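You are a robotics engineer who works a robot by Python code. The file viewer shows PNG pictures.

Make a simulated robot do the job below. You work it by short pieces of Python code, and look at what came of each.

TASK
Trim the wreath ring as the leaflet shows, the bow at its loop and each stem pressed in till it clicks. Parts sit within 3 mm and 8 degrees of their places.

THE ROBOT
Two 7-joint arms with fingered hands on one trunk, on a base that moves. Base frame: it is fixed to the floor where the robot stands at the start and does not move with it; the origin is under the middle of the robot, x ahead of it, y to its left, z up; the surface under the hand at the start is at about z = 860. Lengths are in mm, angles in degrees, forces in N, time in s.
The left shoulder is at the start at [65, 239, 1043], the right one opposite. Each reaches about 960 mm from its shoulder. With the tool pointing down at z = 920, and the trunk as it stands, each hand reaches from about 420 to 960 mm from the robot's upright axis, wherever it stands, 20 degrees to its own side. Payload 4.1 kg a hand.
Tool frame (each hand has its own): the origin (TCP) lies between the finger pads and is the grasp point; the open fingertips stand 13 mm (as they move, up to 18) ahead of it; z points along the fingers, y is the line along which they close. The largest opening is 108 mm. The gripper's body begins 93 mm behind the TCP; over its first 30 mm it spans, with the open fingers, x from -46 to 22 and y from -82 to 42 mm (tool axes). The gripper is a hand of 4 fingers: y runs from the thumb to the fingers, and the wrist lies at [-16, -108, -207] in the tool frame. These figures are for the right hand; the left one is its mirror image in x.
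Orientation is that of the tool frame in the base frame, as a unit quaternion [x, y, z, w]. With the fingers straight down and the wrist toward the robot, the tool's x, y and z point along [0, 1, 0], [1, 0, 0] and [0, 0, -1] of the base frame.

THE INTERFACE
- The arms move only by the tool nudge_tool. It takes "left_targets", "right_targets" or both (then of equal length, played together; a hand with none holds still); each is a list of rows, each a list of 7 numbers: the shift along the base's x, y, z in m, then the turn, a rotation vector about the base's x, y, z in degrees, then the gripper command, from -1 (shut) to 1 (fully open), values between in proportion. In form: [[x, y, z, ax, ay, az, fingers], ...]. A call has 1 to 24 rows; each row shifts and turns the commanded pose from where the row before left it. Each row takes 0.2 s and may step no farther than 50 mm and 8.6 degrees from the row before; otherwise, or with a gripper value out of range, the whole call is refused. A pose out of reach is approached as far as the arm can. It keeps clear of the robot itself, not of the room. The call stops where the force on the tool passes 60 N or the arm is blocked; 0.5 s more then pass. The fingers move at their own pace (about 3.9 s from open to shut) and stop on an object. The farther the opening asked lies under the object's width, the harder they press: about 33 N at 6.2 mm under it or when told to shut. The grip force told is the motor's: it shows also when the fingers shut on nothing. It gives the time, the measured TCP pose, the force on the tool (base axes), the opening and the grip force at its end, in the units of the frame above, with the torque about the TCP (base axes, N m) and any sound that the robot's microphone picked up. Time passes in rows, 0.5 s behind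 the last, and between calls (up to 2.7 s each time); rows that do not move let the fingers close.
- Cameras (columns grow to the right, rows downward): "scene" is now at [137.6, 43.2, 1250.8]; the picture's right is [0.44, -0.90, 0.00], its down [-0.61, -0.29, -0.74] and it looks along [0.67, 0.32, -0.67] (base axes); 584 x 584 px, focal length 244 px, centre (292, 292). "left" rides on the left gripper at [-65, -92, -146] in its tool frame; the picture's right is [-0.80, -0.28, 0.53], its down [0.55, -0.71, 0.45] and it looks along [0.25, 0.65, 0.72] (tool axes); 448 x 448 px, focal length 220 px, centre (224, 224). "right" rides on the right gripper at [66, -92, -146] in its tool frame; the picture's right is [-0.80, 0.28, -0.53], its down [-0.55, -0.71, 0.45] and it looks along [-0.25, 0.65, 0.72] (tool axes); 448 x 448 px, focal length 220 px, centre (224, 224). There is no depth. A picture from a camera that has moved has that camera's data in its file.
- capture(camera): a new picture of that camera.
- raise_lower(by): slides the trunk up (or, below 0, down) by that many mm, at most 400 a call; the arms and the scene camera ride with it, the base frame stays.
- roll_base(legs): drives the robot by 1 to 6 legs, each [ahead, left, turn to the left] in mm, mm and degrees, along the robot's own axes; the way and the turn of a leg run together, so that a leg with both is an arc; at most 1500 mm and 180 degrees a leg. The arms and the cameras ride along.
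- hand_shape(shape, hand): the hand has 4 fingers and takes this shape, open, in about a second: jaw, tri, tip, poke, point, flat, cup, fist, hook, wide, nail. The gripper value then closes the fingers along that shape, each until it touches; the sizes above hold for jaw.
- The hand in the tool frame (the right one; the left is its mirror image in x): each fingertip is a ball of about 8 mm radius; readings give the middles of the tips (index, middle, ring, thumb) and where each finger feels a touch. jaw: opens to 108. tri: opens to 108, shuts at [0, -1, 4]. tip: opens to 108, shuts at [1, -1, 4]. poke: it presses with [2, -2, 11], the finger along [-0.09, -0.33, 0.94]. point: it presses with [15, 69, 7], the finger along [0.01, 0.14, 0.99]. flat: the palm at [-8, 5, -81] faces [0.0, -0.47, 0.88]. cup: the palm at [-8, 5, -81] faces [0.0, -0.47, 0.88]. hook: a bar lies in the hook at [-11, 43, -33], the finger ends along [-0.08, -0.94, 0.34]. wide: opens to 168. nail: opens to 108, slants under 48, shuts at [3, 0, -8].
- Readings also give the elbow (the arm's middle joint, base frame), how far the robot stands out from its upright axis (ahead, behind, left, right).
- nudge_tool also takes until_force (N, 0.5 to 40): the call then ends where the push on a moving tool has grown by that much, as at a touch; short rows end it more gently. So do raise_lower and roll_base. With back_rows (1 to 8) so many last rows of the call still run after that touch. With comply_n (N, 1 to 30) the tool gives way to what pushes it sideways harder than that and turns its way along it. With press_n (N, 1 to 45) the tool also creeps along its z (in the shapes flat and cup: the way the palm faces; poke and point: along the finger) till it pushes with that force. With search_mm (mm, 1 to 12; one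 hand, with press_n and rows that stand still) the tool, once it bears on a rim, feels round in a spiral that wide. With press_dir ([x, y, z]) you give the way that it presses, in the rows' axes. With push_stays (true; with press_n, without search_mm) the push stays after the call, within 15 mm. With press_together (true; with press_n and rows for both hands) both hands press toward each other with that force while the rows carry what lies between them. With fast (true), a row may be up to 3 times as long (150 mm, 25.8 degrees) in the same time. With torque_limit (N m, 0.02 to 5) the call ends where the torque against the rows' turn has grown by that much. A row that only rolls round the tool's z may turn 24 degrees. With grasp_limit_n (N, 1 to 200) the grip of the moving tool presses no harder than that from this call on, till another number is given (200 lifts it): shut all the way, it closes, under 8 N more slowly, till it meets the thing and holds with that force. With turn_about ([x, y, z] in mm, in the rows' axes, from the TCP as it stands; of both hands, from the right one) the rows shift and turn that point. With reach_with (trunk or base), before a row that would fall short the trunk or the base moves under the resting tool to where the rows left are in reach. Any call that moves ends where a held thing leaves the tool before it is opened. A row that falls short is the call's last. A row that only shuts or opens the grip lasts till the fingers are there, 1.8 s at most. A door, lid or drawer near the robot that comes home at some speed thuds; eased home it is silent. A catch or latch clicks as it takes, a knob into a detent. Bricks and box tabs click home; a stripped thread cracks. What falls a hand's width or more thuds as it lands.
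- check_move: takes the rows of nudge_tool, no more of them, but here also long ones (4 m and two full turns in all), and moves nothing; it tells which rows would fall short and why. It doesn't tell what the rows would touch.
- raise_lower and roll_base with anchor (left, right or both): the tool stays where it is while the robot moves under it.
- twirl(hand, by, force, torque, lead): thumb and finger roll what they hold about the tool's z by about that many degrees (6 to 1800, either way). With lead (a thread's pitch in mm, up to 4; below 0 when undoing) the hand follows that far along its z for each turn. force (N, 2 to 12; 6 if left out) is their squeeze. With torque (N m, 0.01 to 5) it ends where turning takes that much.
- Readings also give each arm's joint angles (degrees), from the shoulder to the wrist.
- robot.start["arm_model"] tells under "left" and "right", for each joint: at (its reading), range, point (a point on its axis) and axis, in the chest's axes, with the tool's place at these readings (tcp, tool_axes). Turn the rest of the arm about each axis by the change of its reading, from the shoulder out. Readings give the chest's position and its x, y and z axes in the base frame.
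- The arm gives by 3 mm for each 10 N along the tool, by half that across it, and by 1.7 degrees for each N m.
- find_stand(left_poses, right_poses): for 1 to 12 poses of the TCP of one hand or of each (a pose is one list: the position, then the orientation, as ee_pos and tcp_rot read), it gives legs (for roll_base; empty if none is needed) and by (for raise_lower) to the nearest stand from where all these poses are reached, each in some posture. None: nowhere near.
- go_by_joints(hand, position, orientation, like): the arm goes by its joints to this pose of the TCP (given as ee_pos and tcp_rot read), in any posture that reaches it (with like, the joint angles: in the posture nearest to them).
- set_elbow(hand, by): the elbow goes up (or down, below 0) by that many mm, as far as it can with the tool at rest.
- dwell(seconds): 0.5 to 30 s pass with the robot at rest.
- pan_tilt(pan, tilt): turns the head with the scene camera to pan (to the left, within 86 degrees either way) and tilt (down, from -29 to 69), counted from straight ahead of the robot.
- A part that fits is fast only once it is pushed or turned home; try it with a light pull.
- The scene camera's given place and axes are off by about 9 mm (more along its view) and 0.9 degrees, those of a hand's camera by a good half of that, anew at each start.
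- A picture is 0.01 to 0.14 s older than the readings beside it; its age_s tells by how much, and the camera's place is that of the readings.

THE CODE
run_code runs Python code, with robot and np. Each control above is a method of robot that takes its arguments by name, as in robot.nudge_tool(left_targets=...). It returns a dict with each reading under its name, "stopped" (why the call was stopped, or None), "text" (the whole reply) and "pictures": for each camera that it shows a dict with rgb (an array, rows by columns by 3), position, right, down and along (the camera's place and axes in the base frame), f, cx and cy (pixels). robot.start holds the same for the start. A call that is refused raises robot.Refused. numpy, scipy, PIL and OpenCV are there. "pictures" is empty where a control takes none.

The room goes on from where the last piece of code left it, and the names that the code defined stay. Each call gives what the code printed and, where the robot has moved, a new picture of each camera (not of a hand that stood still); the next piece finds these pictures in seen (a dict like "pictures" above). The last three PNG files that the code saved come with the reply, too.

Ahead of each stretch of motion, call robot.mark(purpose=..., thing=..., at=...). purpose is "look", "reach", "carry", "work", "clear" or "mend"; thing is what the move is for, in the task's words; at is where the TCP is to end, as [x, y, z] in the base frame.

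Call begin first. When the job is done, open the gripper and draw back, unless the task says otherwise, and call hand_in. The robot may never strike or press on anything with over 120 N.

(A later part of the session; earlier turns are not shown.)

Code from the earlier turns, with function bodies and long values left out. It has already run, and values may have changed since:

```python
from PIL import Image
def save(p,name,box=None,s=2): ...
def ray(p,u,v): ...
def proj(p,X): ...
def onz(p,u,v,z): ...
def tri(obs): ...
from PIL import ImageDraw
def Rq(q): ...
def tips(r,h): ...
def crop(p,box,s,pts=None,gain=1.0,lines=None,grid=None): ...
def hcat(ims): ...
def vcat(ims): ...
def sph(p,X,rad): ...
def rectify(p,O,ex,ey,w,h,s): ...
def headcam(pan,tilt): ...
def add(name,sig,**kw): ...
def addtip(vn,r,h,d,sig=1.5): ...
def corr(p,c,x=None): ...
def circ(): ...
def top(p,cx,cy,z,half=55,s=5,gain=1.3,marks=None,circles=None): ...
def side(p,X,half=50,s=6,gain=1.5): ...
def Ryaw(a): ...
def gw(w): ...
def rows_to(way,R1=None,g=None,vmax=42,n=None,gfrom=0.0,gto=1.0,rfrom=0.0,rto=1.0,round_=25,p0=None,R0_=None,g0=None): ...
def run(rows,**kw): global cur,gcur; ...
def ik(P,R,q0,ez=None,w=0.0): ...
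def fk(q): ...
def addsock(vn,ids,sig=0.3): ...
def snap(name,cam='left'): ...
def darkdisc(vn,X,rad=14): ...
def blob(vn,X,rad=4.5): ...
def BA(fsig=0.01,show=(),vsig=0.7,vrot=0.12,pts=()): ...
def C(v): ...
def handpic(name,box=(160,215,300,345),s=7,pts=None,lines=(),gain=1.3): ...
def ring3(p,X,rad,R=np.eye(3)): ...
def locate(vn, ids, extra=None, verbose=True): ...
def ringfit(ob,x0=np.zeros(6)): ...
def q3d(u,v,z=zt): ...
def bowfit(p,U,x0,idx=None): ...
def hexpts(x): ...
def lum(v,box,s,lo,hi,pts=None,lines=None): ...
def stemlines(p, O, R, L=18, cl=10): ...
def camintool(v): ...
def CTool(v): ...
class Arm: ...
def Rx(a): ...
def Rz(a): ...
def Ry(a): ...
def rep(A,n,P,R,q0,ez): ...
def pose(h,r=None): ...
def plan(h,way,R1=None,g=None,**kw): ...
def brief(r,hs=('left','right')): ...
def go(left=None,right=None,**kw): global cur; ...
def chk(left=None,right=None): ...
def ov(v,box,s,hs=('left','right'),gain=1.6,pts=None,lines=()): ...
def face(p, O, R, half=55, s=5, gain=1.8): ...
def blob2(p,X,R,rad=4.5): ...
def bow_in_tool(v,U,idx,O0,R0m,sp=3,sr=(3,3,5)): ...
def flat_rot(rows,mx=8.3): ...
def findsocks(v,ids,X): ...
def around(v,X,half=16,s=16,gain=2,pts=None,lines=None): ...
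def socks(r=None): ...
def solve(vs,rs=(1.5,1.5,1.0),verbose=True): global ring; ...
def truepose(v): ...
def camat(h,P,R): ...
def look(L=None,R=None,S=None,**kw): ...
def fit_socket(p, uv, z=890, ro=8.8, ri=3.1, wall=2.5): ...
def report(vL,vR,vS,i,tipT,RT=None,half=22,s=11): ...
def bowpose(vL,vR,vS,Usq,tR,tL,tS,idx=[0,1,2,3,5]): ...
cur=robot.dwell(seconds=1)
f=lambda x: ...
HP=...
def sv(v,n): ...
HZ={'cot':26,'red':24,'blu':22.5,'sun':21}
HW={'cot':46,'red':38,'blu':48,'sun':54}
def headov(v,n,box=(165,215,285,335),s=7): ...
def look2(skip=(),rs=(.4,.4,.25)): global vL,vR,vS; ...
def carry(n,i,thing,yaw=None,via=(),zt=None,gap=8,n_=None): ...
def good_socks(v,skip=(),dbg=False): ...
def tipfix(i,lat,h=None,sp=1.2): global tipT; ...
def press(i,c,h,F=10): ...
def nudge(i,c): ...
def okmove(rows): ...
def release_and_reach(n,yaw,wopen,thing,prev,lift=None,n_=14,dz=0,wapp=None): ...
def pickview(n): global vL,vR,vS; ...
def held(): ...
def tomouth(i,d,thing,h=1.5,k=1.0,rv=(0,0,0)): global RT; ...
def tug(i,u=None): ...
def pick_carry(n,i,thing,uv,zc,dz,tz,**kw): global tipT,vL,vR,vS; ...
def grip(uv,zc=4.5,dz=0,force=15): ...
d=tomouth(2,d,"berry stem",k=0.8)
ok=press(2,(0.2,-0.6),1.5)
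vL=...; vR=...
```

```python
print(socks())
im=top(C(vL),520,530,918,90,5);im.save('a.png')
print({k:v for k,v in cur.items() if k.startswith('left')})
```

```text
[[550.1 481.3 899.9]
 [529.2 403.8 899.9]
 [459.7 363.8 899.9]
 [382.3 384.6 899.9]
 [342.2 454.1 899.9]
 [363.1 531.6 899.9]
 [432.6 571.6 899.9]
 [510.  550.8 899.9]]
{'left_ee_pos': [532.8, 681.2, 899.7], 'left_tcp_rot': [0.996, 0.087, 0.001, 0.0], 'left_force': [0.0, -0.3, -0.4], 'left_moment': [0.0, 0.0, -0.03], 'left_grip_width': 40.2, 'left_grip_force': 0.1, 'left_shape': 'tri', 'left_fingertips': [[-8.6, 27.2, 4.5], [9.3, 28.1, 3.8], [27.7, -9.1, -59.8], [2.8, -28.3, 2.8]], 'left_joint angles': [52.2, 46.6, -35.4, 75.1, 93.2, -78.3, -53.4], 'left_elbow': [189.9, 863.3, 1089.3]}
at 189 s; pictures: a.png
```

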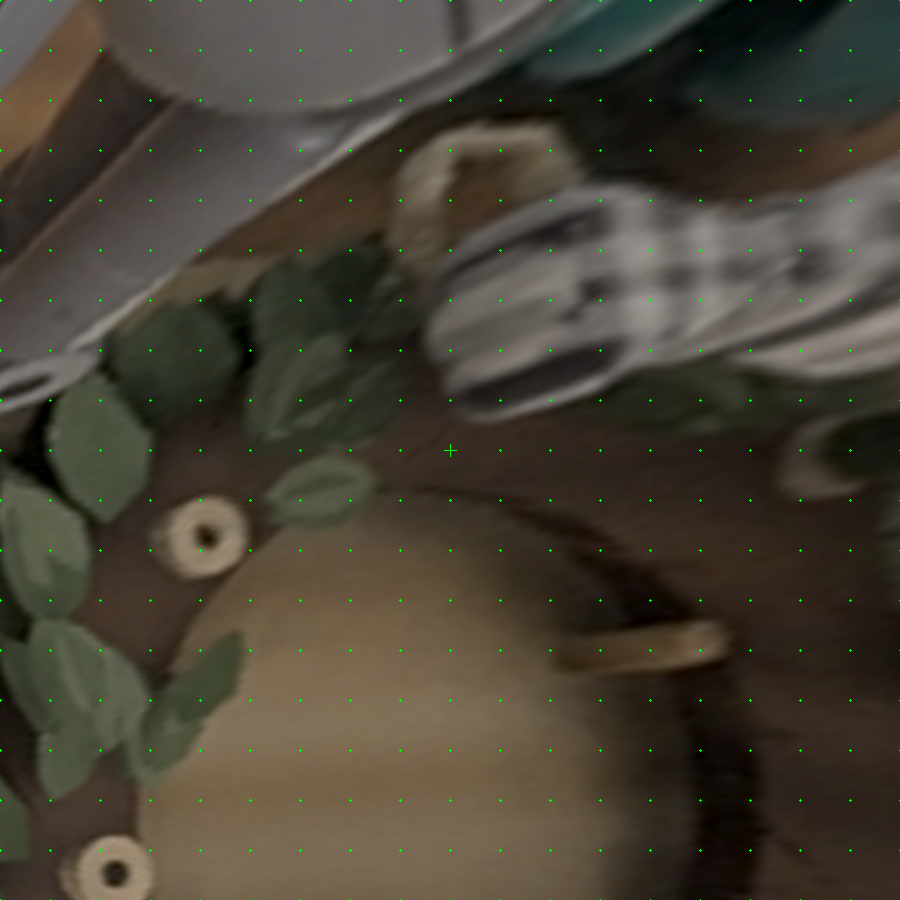

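```python
pick_carry('redB',7,'berries',(219.8,271.5),zc=6,dz=-1.5,tz=47.3,yaw=18,zt=74,n_=21)
```

```text
head in tool [-0.8  1.1  6. ]
t 191.7 stop None
  right pos [384.8, 180.1, 920.0] rot [0.2, -0.1, -10.0] F [-0.2, -0.7, 0.7] M [0.02, -0.03, 0.0] w 33.5 gf 14.5
    tips [[8.7, 24.1, 4.9], [-10.3, 23.4, 3.6], [-27.0, -7.2, -66.7], [-2.8, -24.4, 3.1]] elbow [188.2, -54.5, 1352.5] q [100.8, 62.4, -114.4, 117.8, -129.7, 56.1, -75.6]
  >> left_mean force: [0.32, -0.03, -0.1]
  >> right_mean force: [0.06, 0.04, 0.16]
  >> right_touch: [[7.1, 19.5, 3.8], [-6.9, 17.8, 4.1], -, [-0.7, -18.8, 3.3]]
21 rows: every row is in reach
t 197.2 stop None
  right pos [514.1, 552.3, 954.2] rot [0.4, -0.1, 7.8] F [-0.9, -0.3, 0.4] M [0.01, 0.02, -0.01] w 33.1 gf 14.7
    tips [[9.8, 23.3, 4.3], [-9.7, 22.2, 4.3], [-26.9, -3.9, -71.0], [-2.8, -24.4, 3.1]] elbow [279.5, 241.2, 1298.3] q [102.7, 14.9, -100.7, 62.5, -102.9, 52.7, -108.1]
  >> right_touch: [[7.2, 18.6, 4.0], [-6.2, 18.0, 3.8], -, [-0.2, -19.3, 3.4]]
{'L59': [3], 'R59': [6], 'S59': [3, 4, 6]}
 ring [446.06, 467.89, 7.33]
hand [514.1 551.9 956.1] tip - hole [3.29, 0.4, 8.94]
at 197 s; pictures: scene, right, a.png
```

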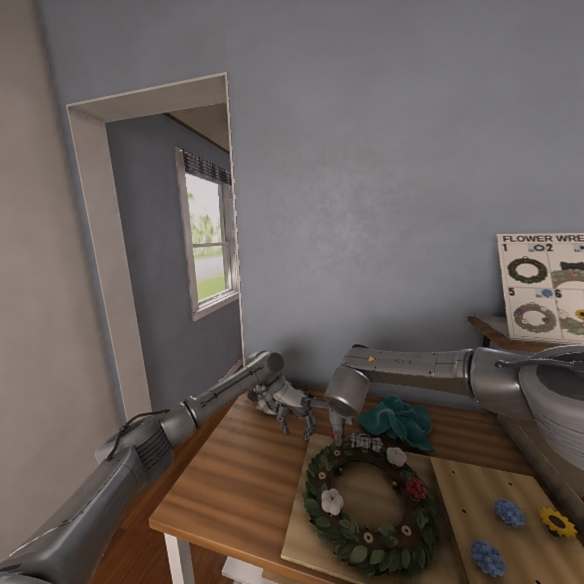

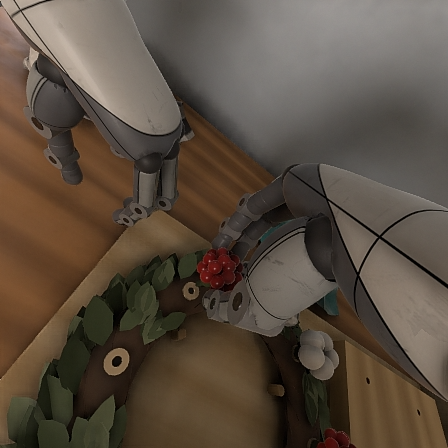

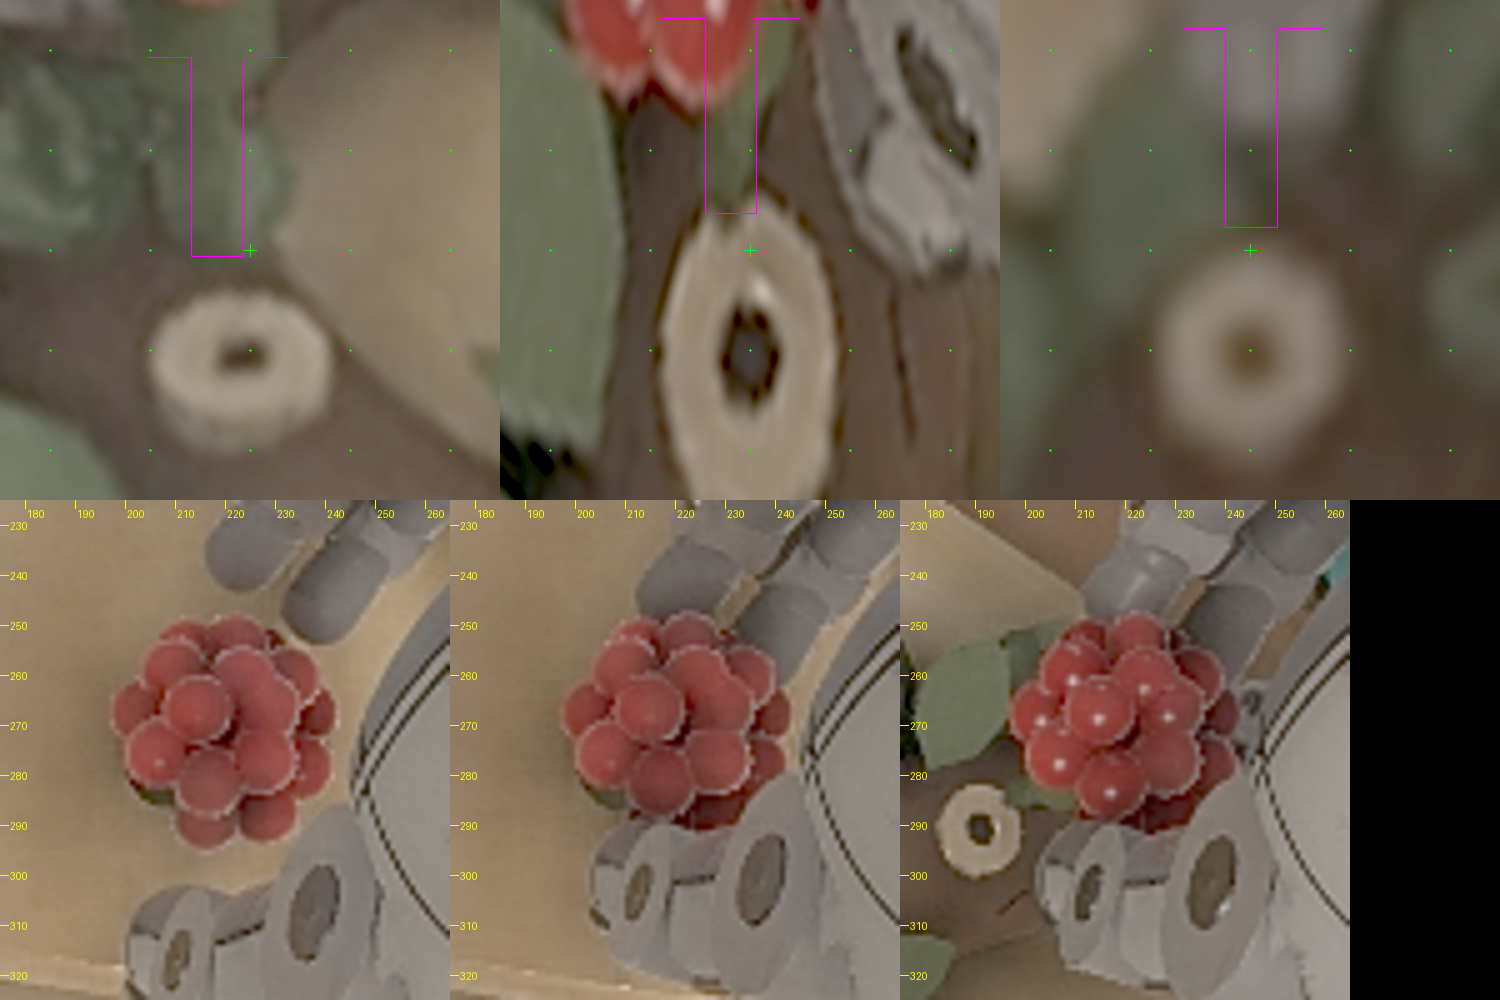

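```python
def sideav(cam,v,X,half=22,s=16,n=8):
    p=dict(C(v));a=np.mean([robot.capture(camera=cam)['pictures'][cam]['rgb'].astype(float) for _ in range(n)],0)
    p['rgb']=a.astype(np.float32)
    d=np.array(X)-p['position'];d[2]=0;d/=np.linalg.norm(d);r=np.array([d[1],-d[0],0])
    b=rectify(p,np.array(X)-r*half+[0,0,half],r,[0,0,-1],2*half,2*half,s).astype(float)
    lo,hi=np.percentile(b,1),np.percentile(b,88);b=np.clip((b-lo)/(hi-lo),0,1)
    m=b.mean(2,keepdims=True);b=np.clip(m+(b-m)*1.5,0,1)**0.8
    im=Image.fromarray((b*255).astype(np.uint8));dr=ImageDraw.Draw(im)
    for k in range(-20,21,5):
        for j in range(-20,21,5):
            x,y=(half+k)*s,(half+j)*s;w=5 if k==0==j else 1;dr.line([(x-w,y),(x+w,y)],fill=(255,0,255));dr.line([(x,y-w),(x,y+w)],fill=(255,0,255))
    return im
hcat([sideav('left',vL,socks()[7]+[0,0,15]),sideav('right',vR,socks()[7]+[0,0,15])]).save('a.png')
```

```text
at 197 s; pictures: a.png
```

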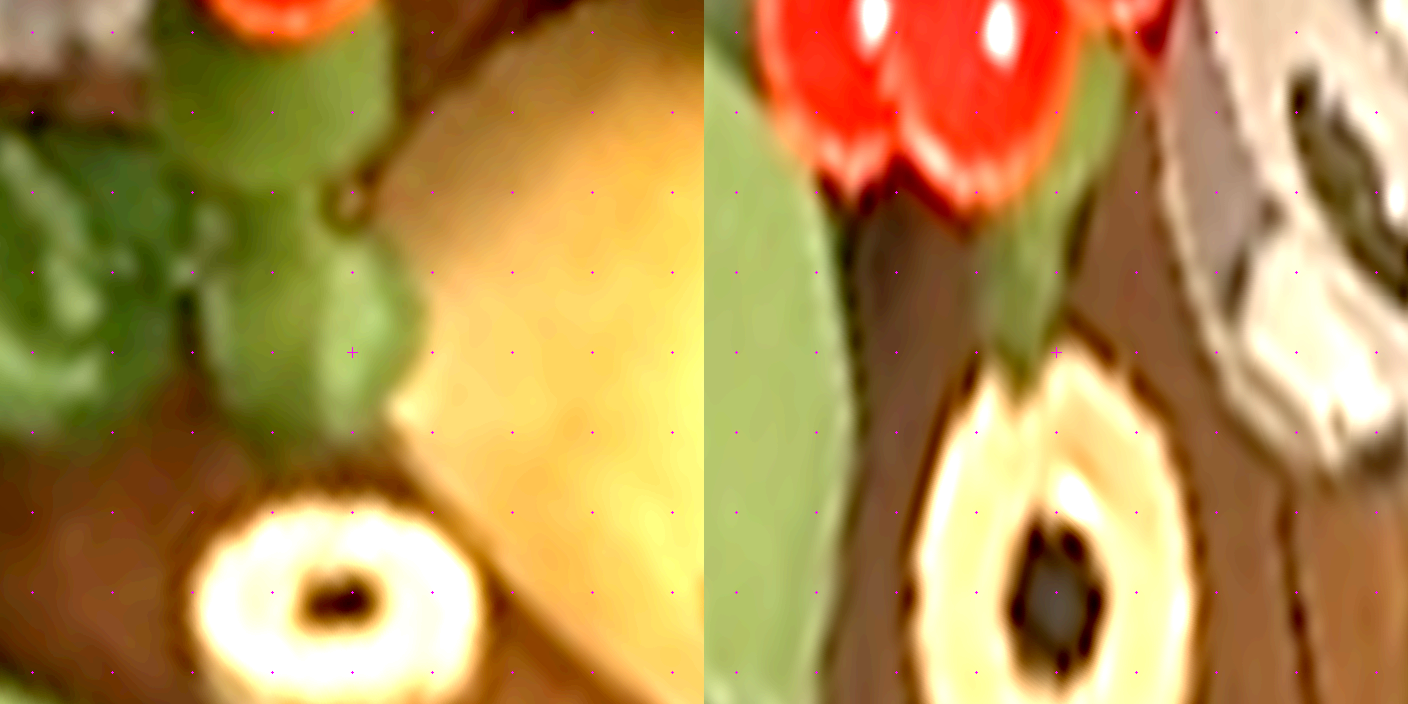

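```python
d=tipfix(7,(-3.6,-2.2,None),8.6,sp=3)
d=tomouth(7,d,'berries',k=0.95)
a=Image.open('a.png');vcat([a,hcat([sideav('left',vL,socks()[7]+[0,0,15]),sideav('right',vR,socks()[7]+[0,0,15])])]).save('a.png')
```

```text
offset [3.6 0.5 8.6] tipT [-0.5 -0.5 47.6]
t 198.7 stop None
  right pos [510.5, 551.2, 949.2] rot [0.4, -0.1, 7.8] F [-0.9, -0.4, 0.5] M [-0.01, 0.01, -0.02] w 33.2 gf 14.5
    tips [[9.8, 23.3, 4.3], [-9.7, 22.2, 4.3], [-26.9, -3.9, -71.0], [-2.1, -24.5, 1.5]] elbow [279.2, 241.9, 1300.9] q [103.0, 14.8, -102.2, 63.6, -103.0, 51.9, -106.4]
  >> right_touch: [[7.2, 19.6, 3.9], [-5.9, 18.0, 3.9], -, [-0.4, -19.1, 2.0]]
{'L60': [3], 'R60': [6], 'S60': [3, 4, 6]}
 ring [445.96, 468.04, 7.31]
hand [509.5 550.  947.4] tip - hole [-0.79, -1.36, -0.16]
at 199 s; pictures: scene, right, a.png
```

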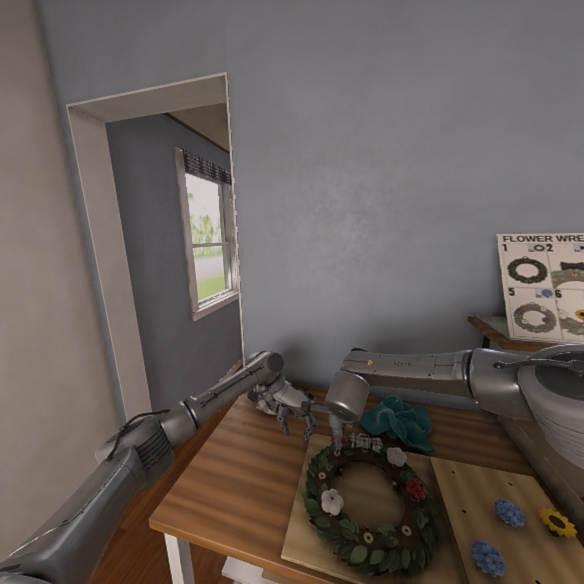

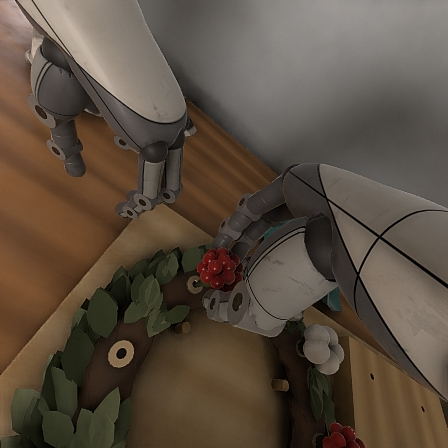

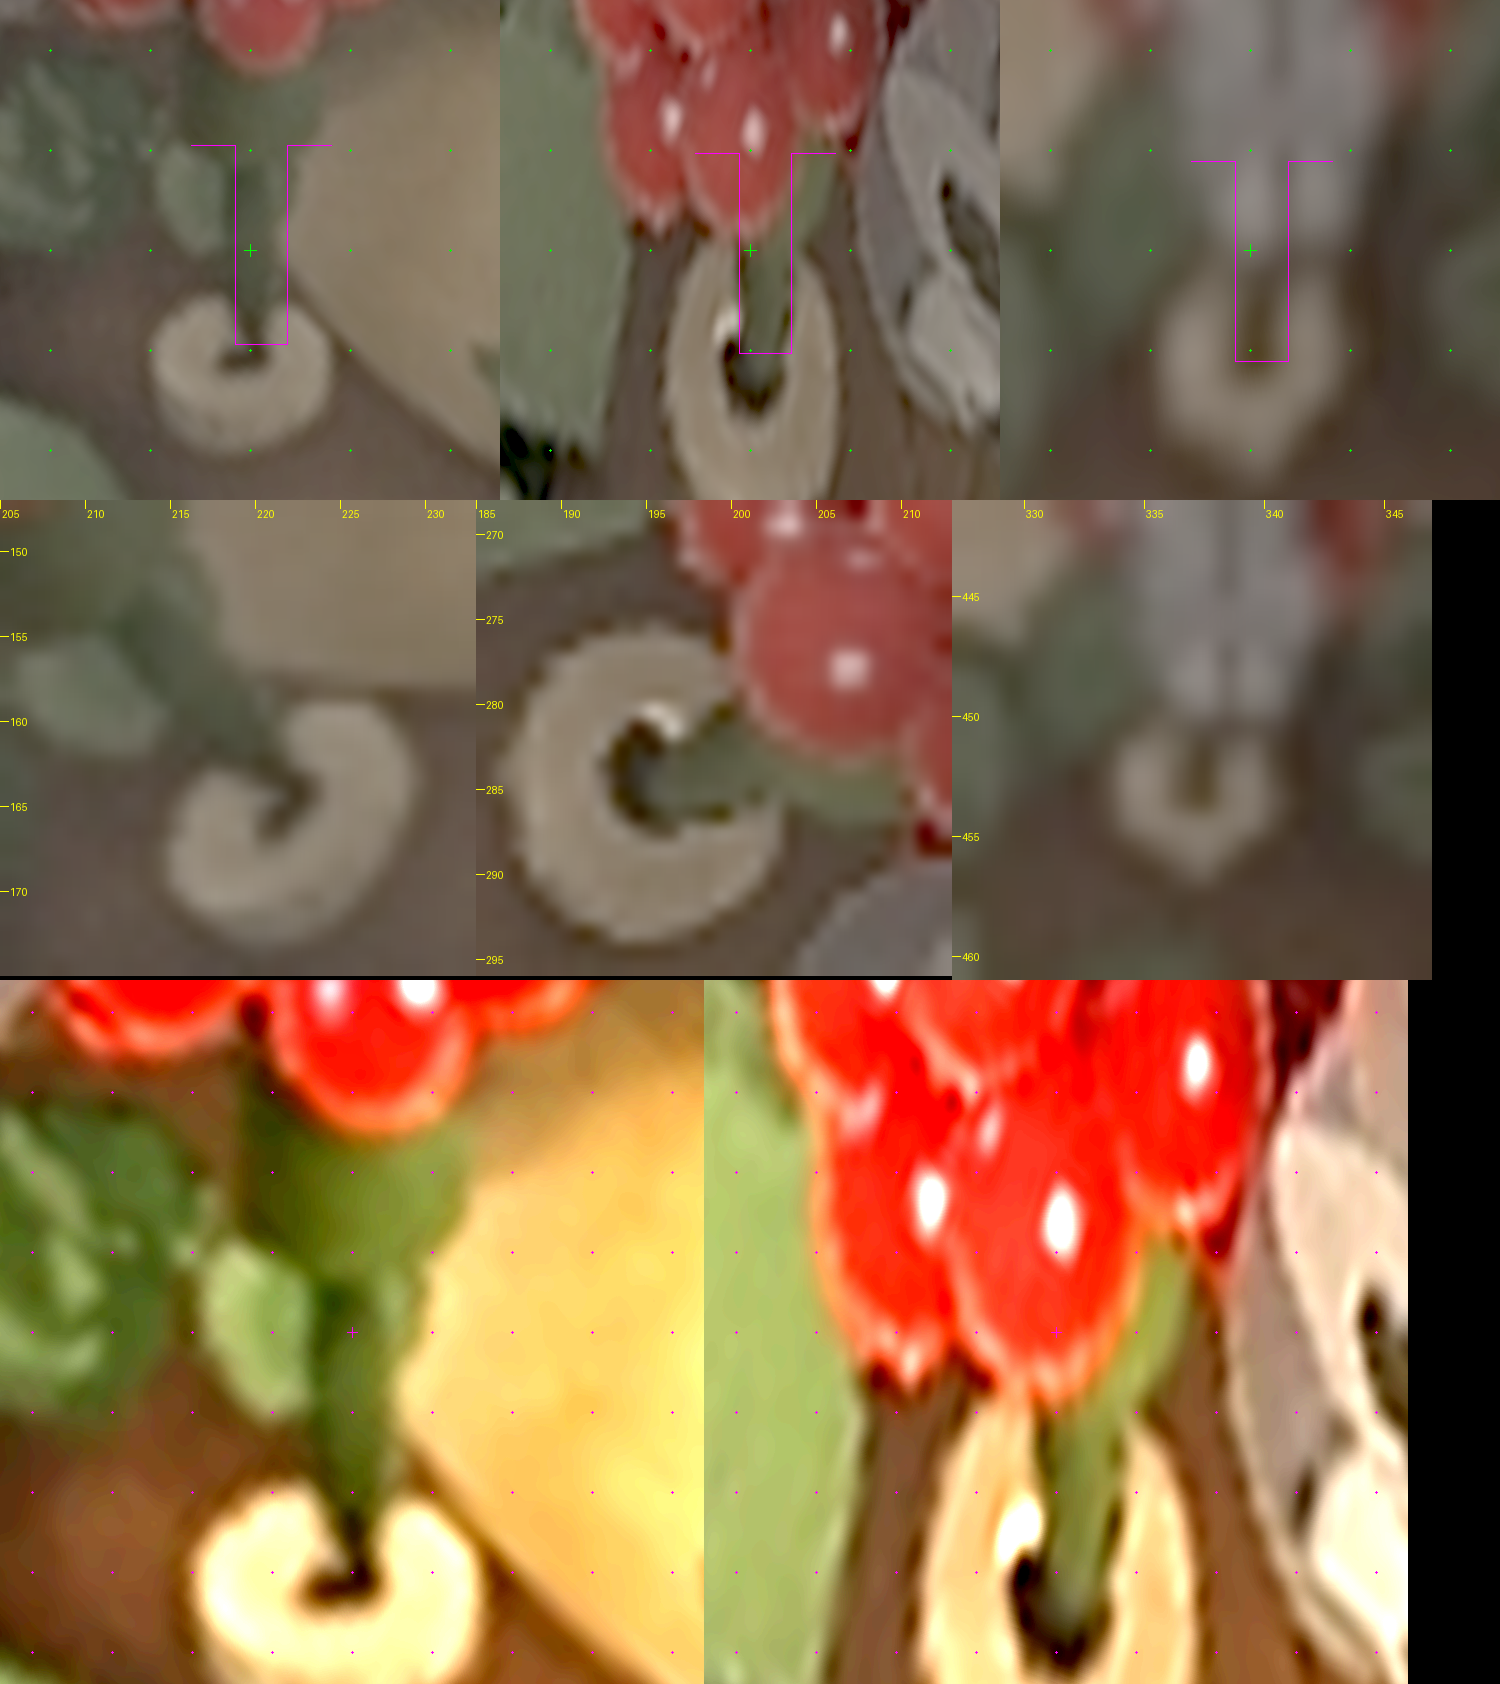

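```python
d=tipfix(7,(1.05,0.8,0.6),0.2,sp=3)
ok=press(7,(-0.7*d[0],-0.7*d[1]),0.3);print(ok)
```

```text
offset [-0.9 -0.6  0.2] tipT [ 0.3 -0.5 47.3]
t 200.4 stop None
  right pos [510.4, 550.8, 940.3] rot [0.3, 0.0, 7.8] F [-0.6, 1.0, 0.5] M [0.0, 0.05, -0.01] w 32.6 gf 14.9
    tips [[9.8, 23.3, 4.3], [-9.7, 22.2, 4.3], [-26.9, -3.9, -71.0], [-1.5, -24.3, 2.8]] elbow [276.9, 242.6, 1294.2] q [102.3, 14.3, -102.4, 62.8, -103.4, 51.4, -106.4]
  >> right_touch: [[7.6, 18.9, 4.0], [-6.1, 17.6, 3.8], -, [-1.4, -19.0, 3.3]]
t 203.3 stop None
  right pos [510.1, 551.8, 925.5] rot [0.3, -0.2, 8.0] F [0.5, 0.4, 7.4] M [0.0, -0.04, 0.03] w 33.2 gf 15.3
    tips [[9.8, 23.3, 4.3], [-9.7, 22.2, 4.3], [-26.9, -3.9, -71.0], [-1.5, -24.3, 2.8]] elbow [278.1, 249.4, 1286.8] q [101.3, 13.5, -103.1, 62.3, -104.6, 50.5, -105.3]
  >> right_touch: [[7.3, 18.7, 3.3], [-6.5, 18.0, 4.5], -, [-1.2, -18.7, 2.2]]
  >> heard: snap
{'L61': [3], 'R61': [6], 'S61': [3, 4, 6]}
 ring [445.89, 468.1, 7.26]
hand [509.8 551.2 925.9] tip - hole [-0.53, 0.7, -21.24]
True
at 203 s; pictures: scene, right, a.png
```

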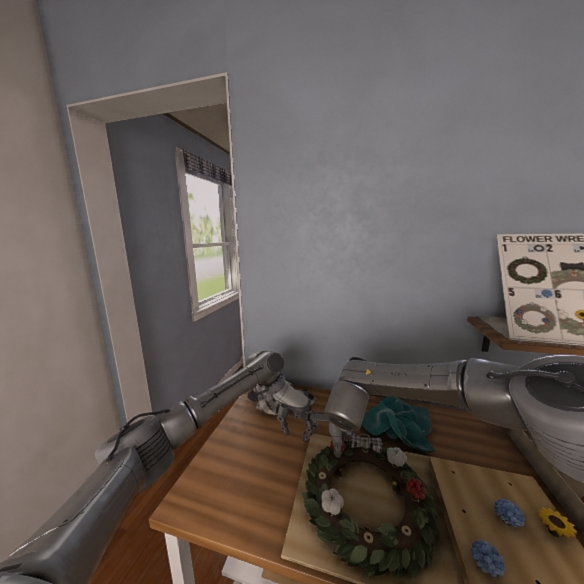

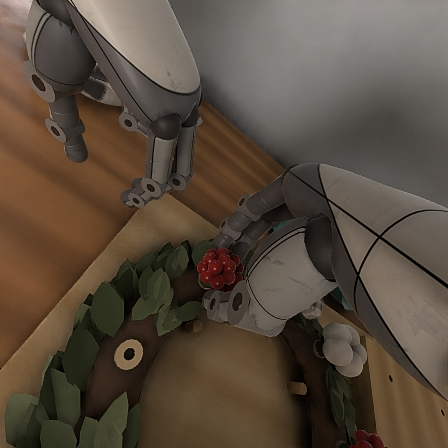

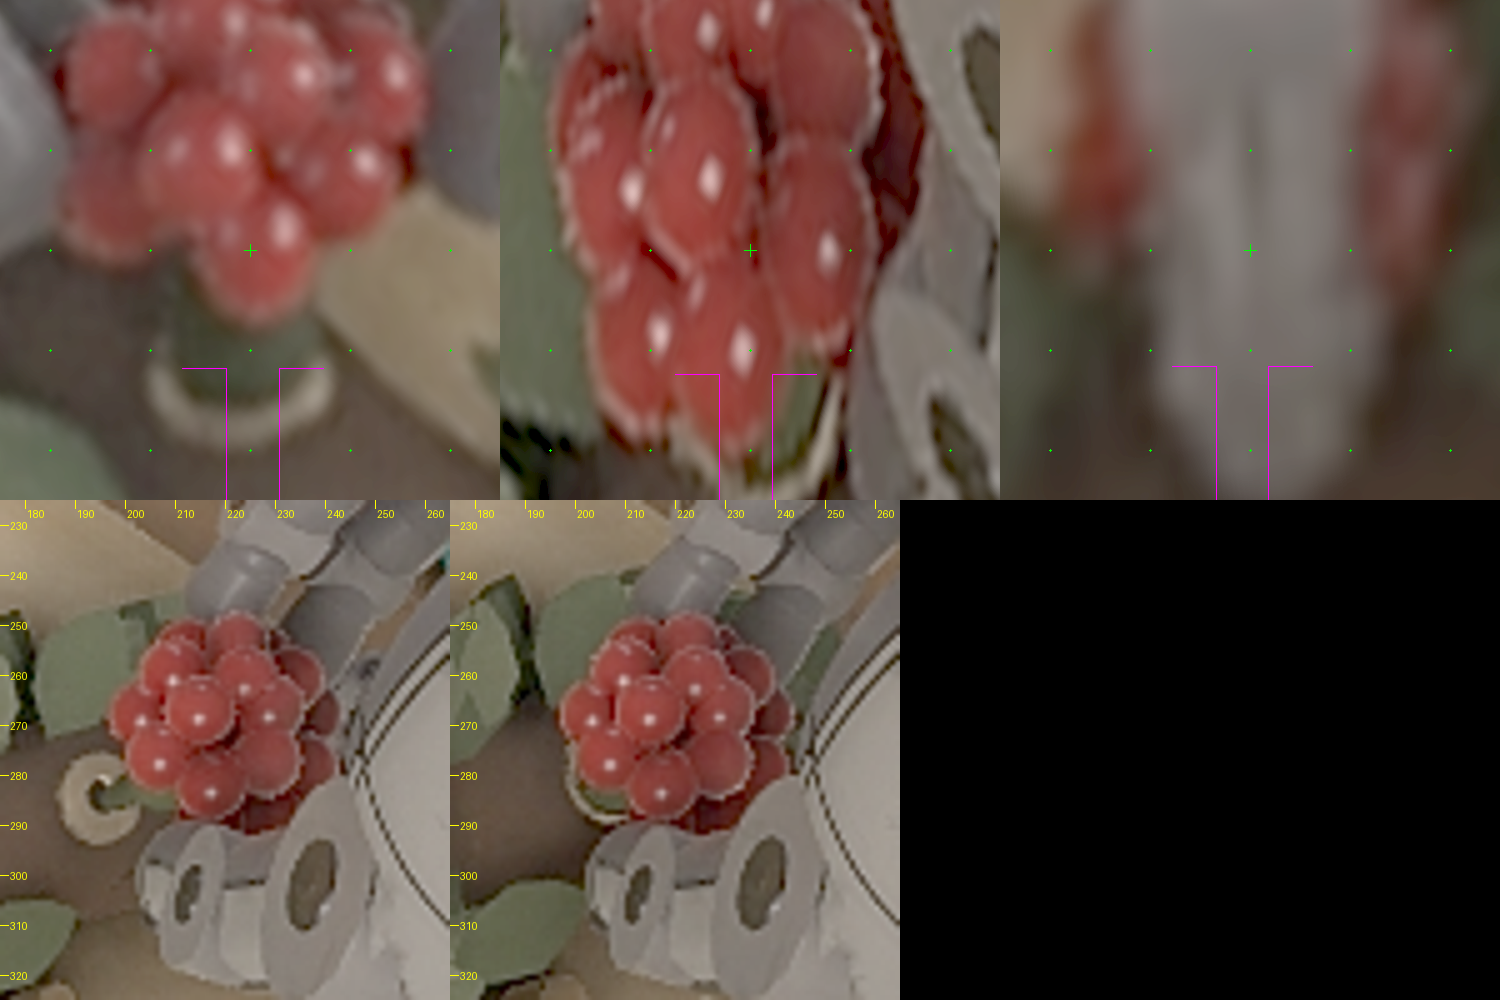

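```python
if tug(7):
    vL,vR,vS=look()
    release_and_reach('bluA',-10,50,'blue flower','berries',n_=19)
    pickview('bluA')
```

```text
t 204.8 stop None
  right pos [510.8, 550.5, 925.5] rot [0.4, -0.1, 7.9] F [0.2, 0.3, -2.9] M [0.0, -0.04, -0.03] w 33.3 gf 14.7
    tips [[9.8, 23.3, 4.3], [-9.7, 22.2, 4.3], [-26.9, -3.9, -71.0], [-1.5, -24.3, 2.8]] elbow [275.1, 244.9, 1288.6] q [101.4, 13.6, -103.0, 62.6, -104.5, 50.7, -105.3]
  >> left_mean force: [-0.04, 0.02, 0.39]
  >> right_mean force: [0.36, 0.71, -1.39]
  >> right_touch: [[6.3, 19.4, 3.5], [-6.2, 18.2, 4.2], -, [-0.6, -19.7, 3.4]]
pull -1.39
t 206.4 stop None
  right pos [511.1, 550.9, 927.0] rot [0.4, -0.1, 7.9] F [-0.3, -0.1, 0.5] M [0.03, 0.02, 0.0] w 50.1 gf 0.0
    tips [[10.3, 32.1, 3.8], [-8.5, 33.0, 4.9], [-26.7, -6.7, -61.1], [-3.6, -33.1, 2.5]] elbow [275.1, 244.9, 1288.6] q [101.4, 13.6, -103.0, 62.5, -104.4, 50.8, -105.4]
19 every row is in reach
t 211.1 stop None
  right pos [480.5, 190.2, 919.4] rot [0.3, -0.2, -9.7] F [0.5, 0.3, -0.3] M [-0.01, -0.04, 0.03] w 62.6 gf 0.0
    tips [[9.4, 40.1, 4.1], [-9.3, 40.1, 4.0], [-27.4, -6.9, -60.3], [-3.4, -40.3, 2.5]] elbow [218.1, -20.0, 1340.0] q [99.4, 55.8, -113.6, 98.0, -120.0, 47.8, -89.0]
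at 211 s; pictures: scene, right, a.png
```

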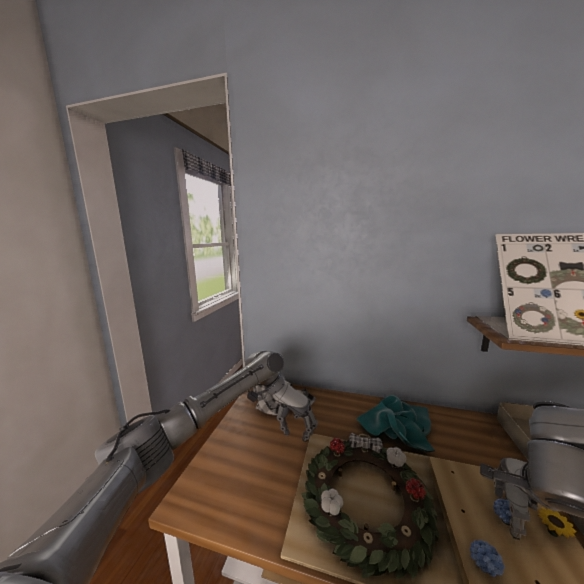

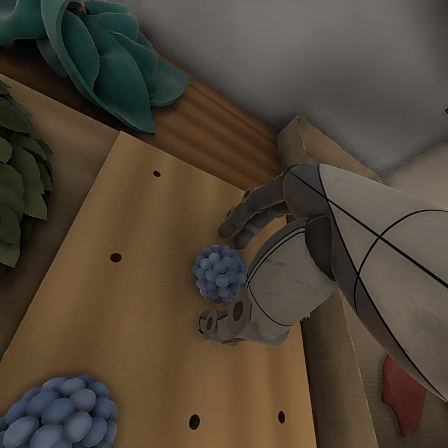

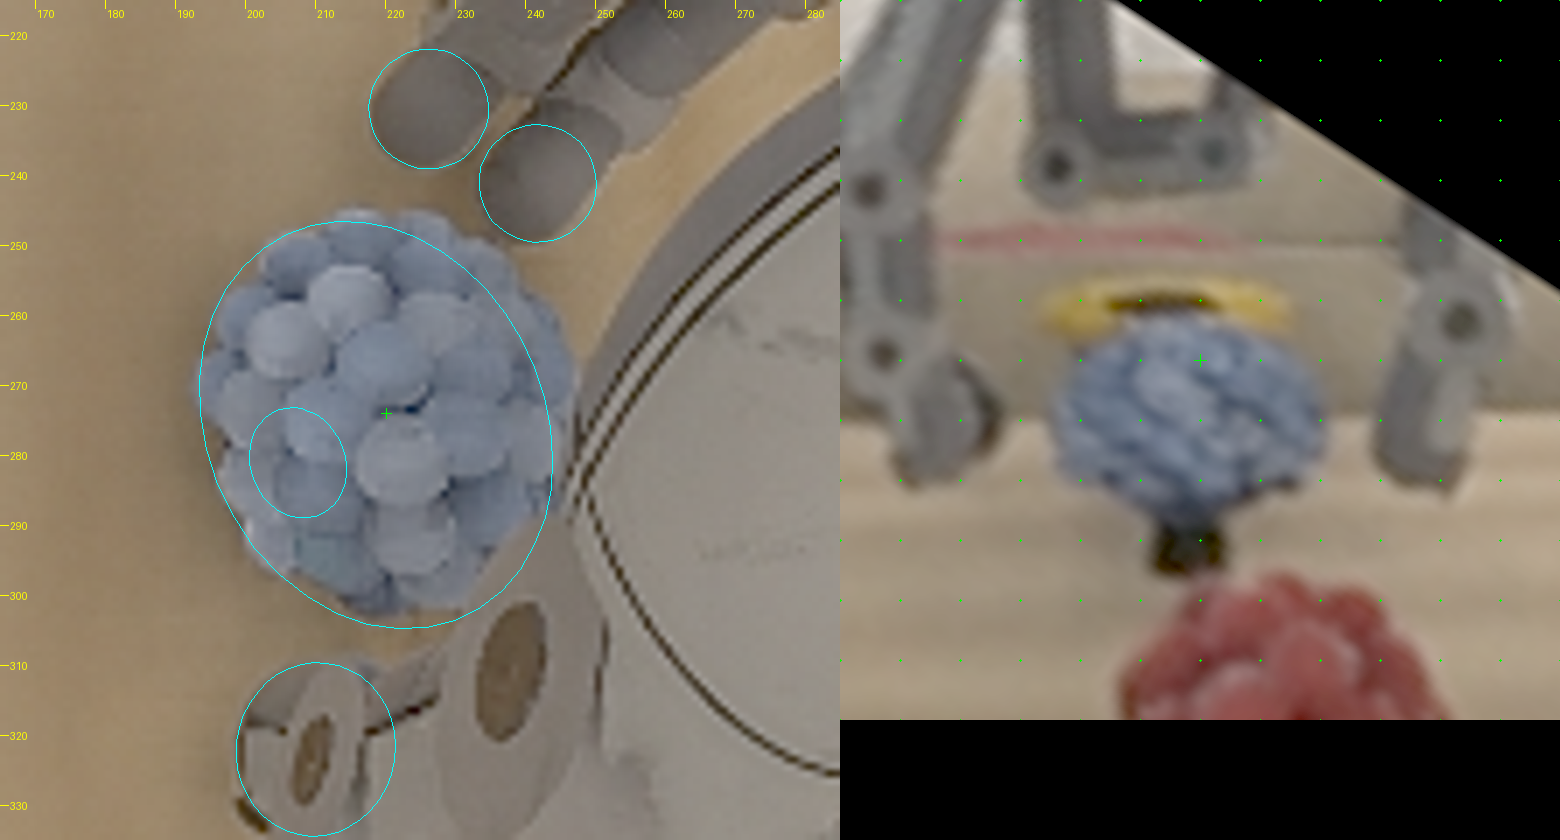

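```python
pick_carry('bluA',6,'blue flower',(220,273.5),zc=4,dz=1.3,tz=47.8,yaw=14,zt=74,n_=20)
```

```text
head in tool [-0.7 -1.6  4. ]
t 213.3 stop None
  right pos [480.4, 190.4, 921.2] rot [0.2, -0.1, -9.7] F [-0.5, -0.8, -0.1] M [-0.03, 0.01, -0.01] w 38.4 gf 15.1
    tips [[9.6, 27.7, 3.4], [-9.9, 27.2, 4.9], [-27.2, -6.8, -65.7], [-2.2, -27.6, 3.2]] elbow [219.1, -21.5, 1339.1] q [99.6, 55.9, -113.5, 98.2, -119.8, 47.9, -89.1]
  >> left_mean force: [-0.11, 0.2, -0.04]
  >> right_mean force: [-0.41, 0.02, -0.03]
  >> right_touch: [[7.3, 23.1, 4.2], [-6.8, 21.3, 4.0], -, [-1.6, -22.8, 3.1]]
20 rows: every row is in reach
t 218.5 stop None
  right pos [433.4, 574.0, 956.5] rot [0.5, 0.0, 4.1] F [-0.4, -0.4, -0.6] M [0.0, -0.01, -0.01] w 37.3 gf 15.0
    tips [[9.6, 27.7, 3.4], [-9.1, 27.5, 3.9], [-27.3, -4.2, -70.2], [-2.2, -27.6, 3.2]] elbow [267.7, 261.8, 1330.0] q [108.1, 13.2, -101.8, 76.0, -106.6, 59.2, -88.6]
  >> right_touch: [[6.0, 22.4, 4.3], [-7.3, 22.0, 4.2], -, [-1.3, -21.5, 2.6]]
{'L65': [3], 'R65': [3], 'S65': [3, 4]}
 ring [445.91, 468.17, 7.12]
hand [432.2 574.4 956.4] tip - hole [-1.54, 1.82, 8.69]
at 219 s; pictures: scene, right, a.png
```

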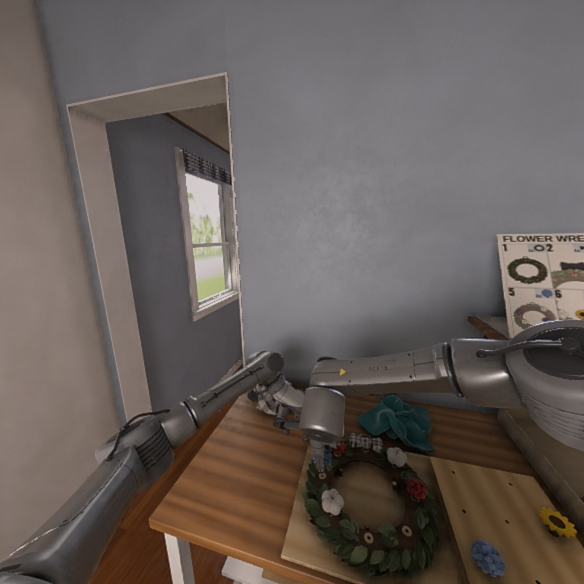

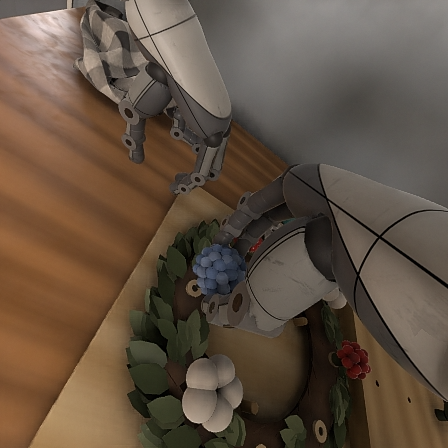

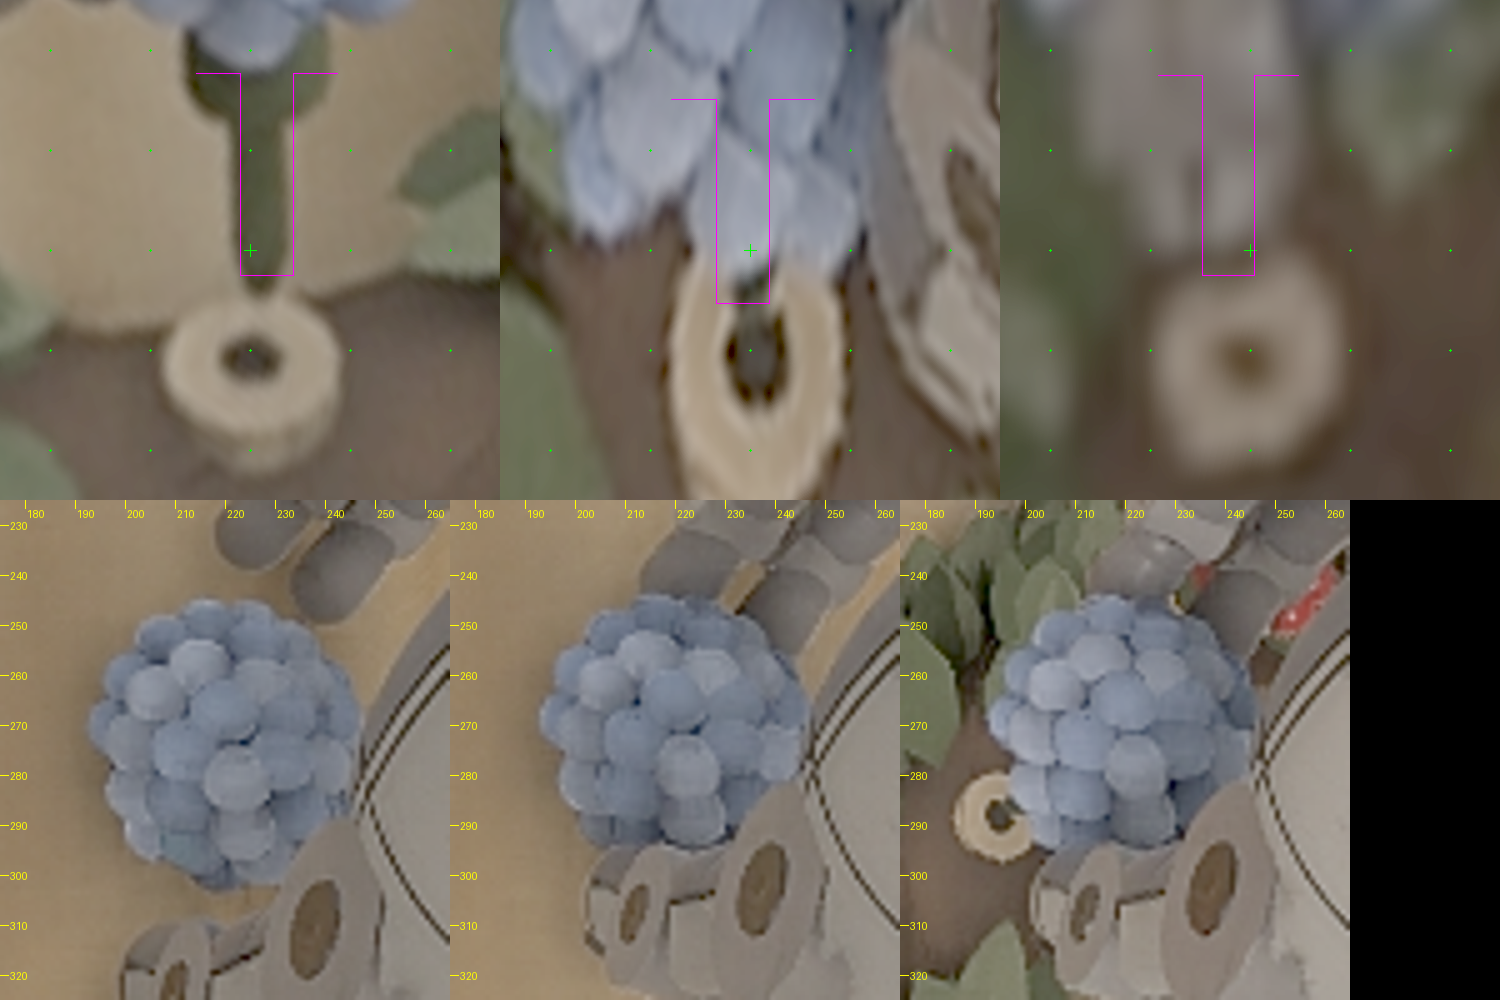

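```python
d=tipfix(6,(0.9,-0.4,None),7.6,sp=3)
d=tomouth(6,d,'blue flower',k=0.6,h=1.8)
```

```text
offset [-0.8  1.   7.6] tipT [-1.5 -0.1 48.9]
t 220.0 stop None
  right pos [432.7, 572.5, 949.4] rot [0.4, 0.1, 4.1] F [0.4, -0.9, 0.3] M [-0.02, -0.02, 0.0] w 37.3 gf 15.0
    tips [[9.6, 27.7, 3.4], [-9.1, 27.5, 3.9], [-27.3, -4.2, -70.2], [-2.2, -27.6, 3.2]] elbow [269.2, 263.9, 1325.5] q [107.6, 13.1, -102.1, 75.8, -107.0, 58.9, -88.4]
  >> right_touch: [[7.5, 22.8, 4.2], [-6.9, 21.8, 3.8], -, [-2.2, -21.5, 3.0]]
{'L66': [3], 'R66': [3], 'S66': [3, 4]}
 ring [445.9, 468.28, 7.05]
hand [433.3 572.7 949.9] tip - hole [0.17, -0.93, 1.07]
at 220 s; pictures: scene, right, a.png
```

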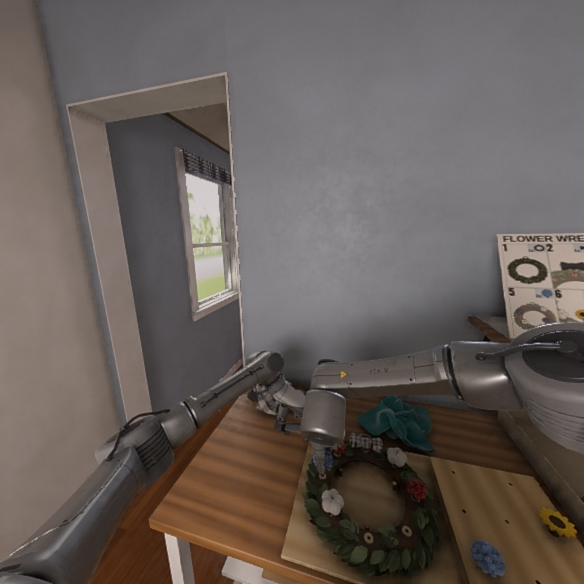

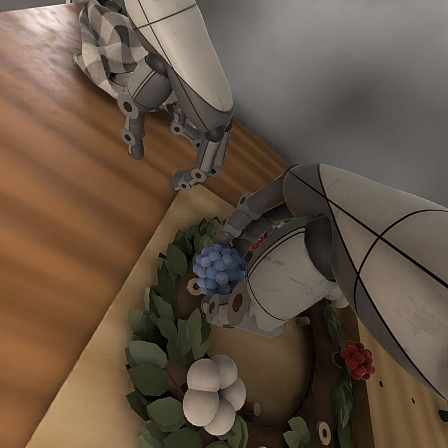

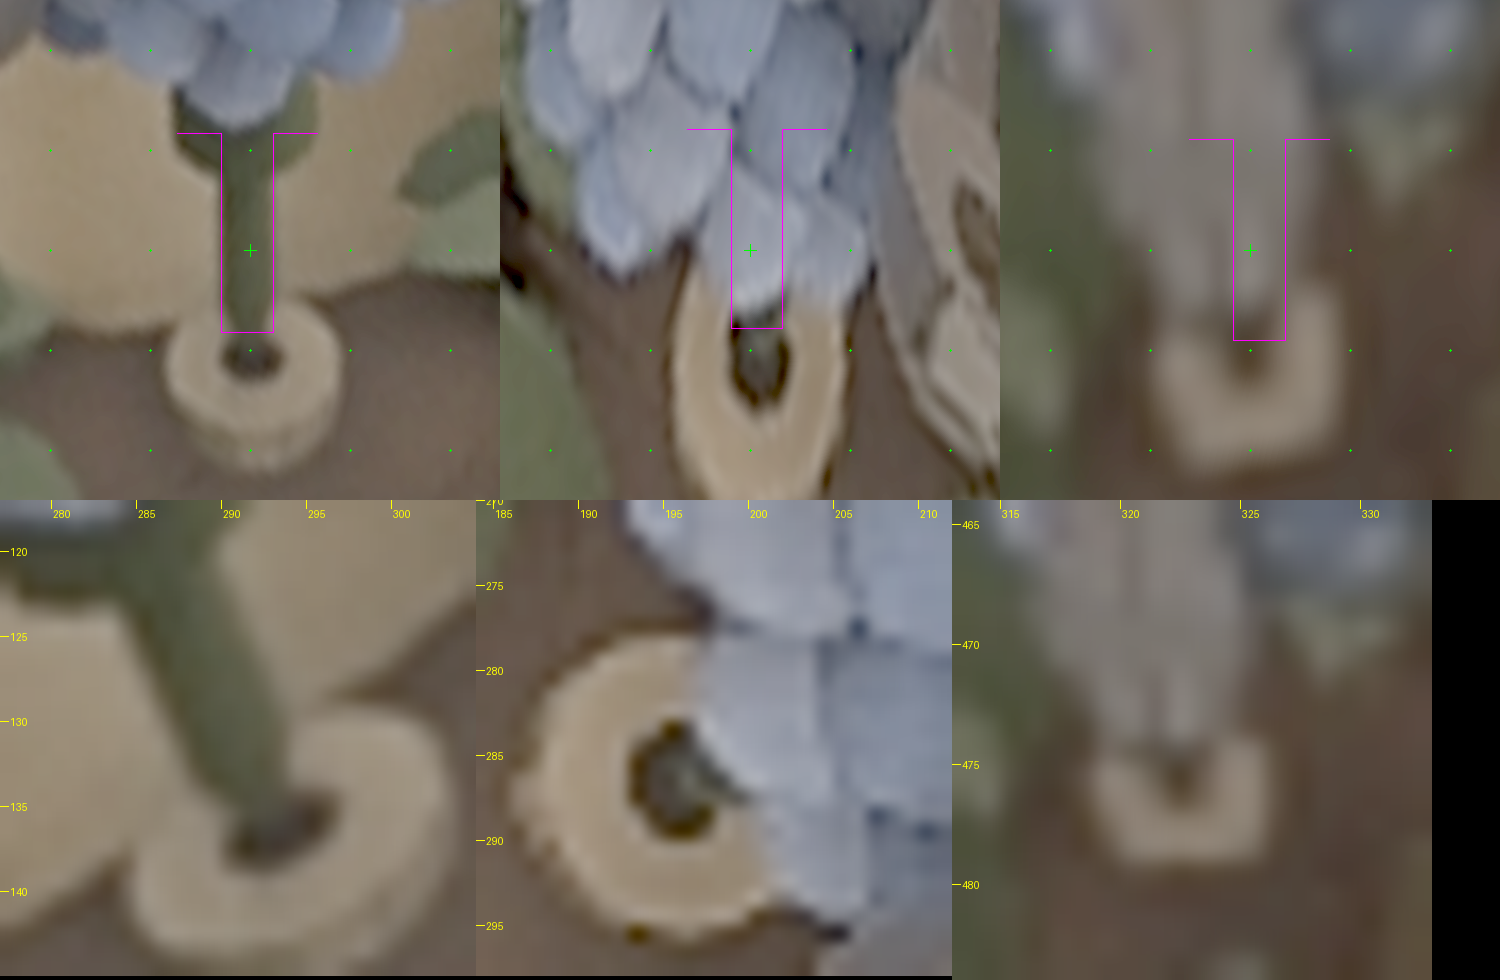

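```python
ok=press(6,(-0.2,0.2),1.1);print(ok)
```

```text
t 221.9 stop None
  right pos [433.3, 572.3, 941.0] rot [0.5, 0.0, 4.1] F [0.3, 0.5, 0.2] M [-0.02, 0.0, 0.01] w 37.6 gf 14.9
    tips [[9.6, 27.7, 3.4], [-9.1, 27.5, 3.9], [-27.3, -4.2, -70.2], [-2.2, -27.6, 3.2]] elbow [267.8, 263.4, 1322.0] q [106.9, 12.6, -102.6, 75.6, -107.8, 58.5, -87.7]
  >> right_touch: [[6.7, 22.1, 3.8], [-6.8, 22.4, 4.1], -, [-1.8, -22.7, 2.1]]
t 224.8 stop None
  right pos [434.2, 571.7, 926.8] rot [0.5, -0.2, 4.1] F [-1.4, 1.1, 6.3] M [0.03, -0.1, -0.04] w 38.8 gf 14.5
    tips [[8.8, 25.8, 3.5], [-8.4, 26.1, 4.3], [-27.3, -4.2, -70.2], [-2.1, -29.0, 2.8]] elbow [269.5, 266.1, 1311.8] q [105.8, 11.7, -103.2, 75.0, -109.2, 57.8, -86.8]
  >> right_touch: [[7.1, 21.6, 3.7], [-7.1, 21.9, 4.4], -, [-1.6, -23.4, 3.2]]
  >> heard: snap
{'L67': [3], 'R67': [], 'S67': [3, 4]}
 ring [445.89, 468.29, 7.08]
hand [434.9 573.6 926. ] tip - hole [2.01, 0.12, -22.78]
True
at 225 s; pictures: scene, right, a.png
```

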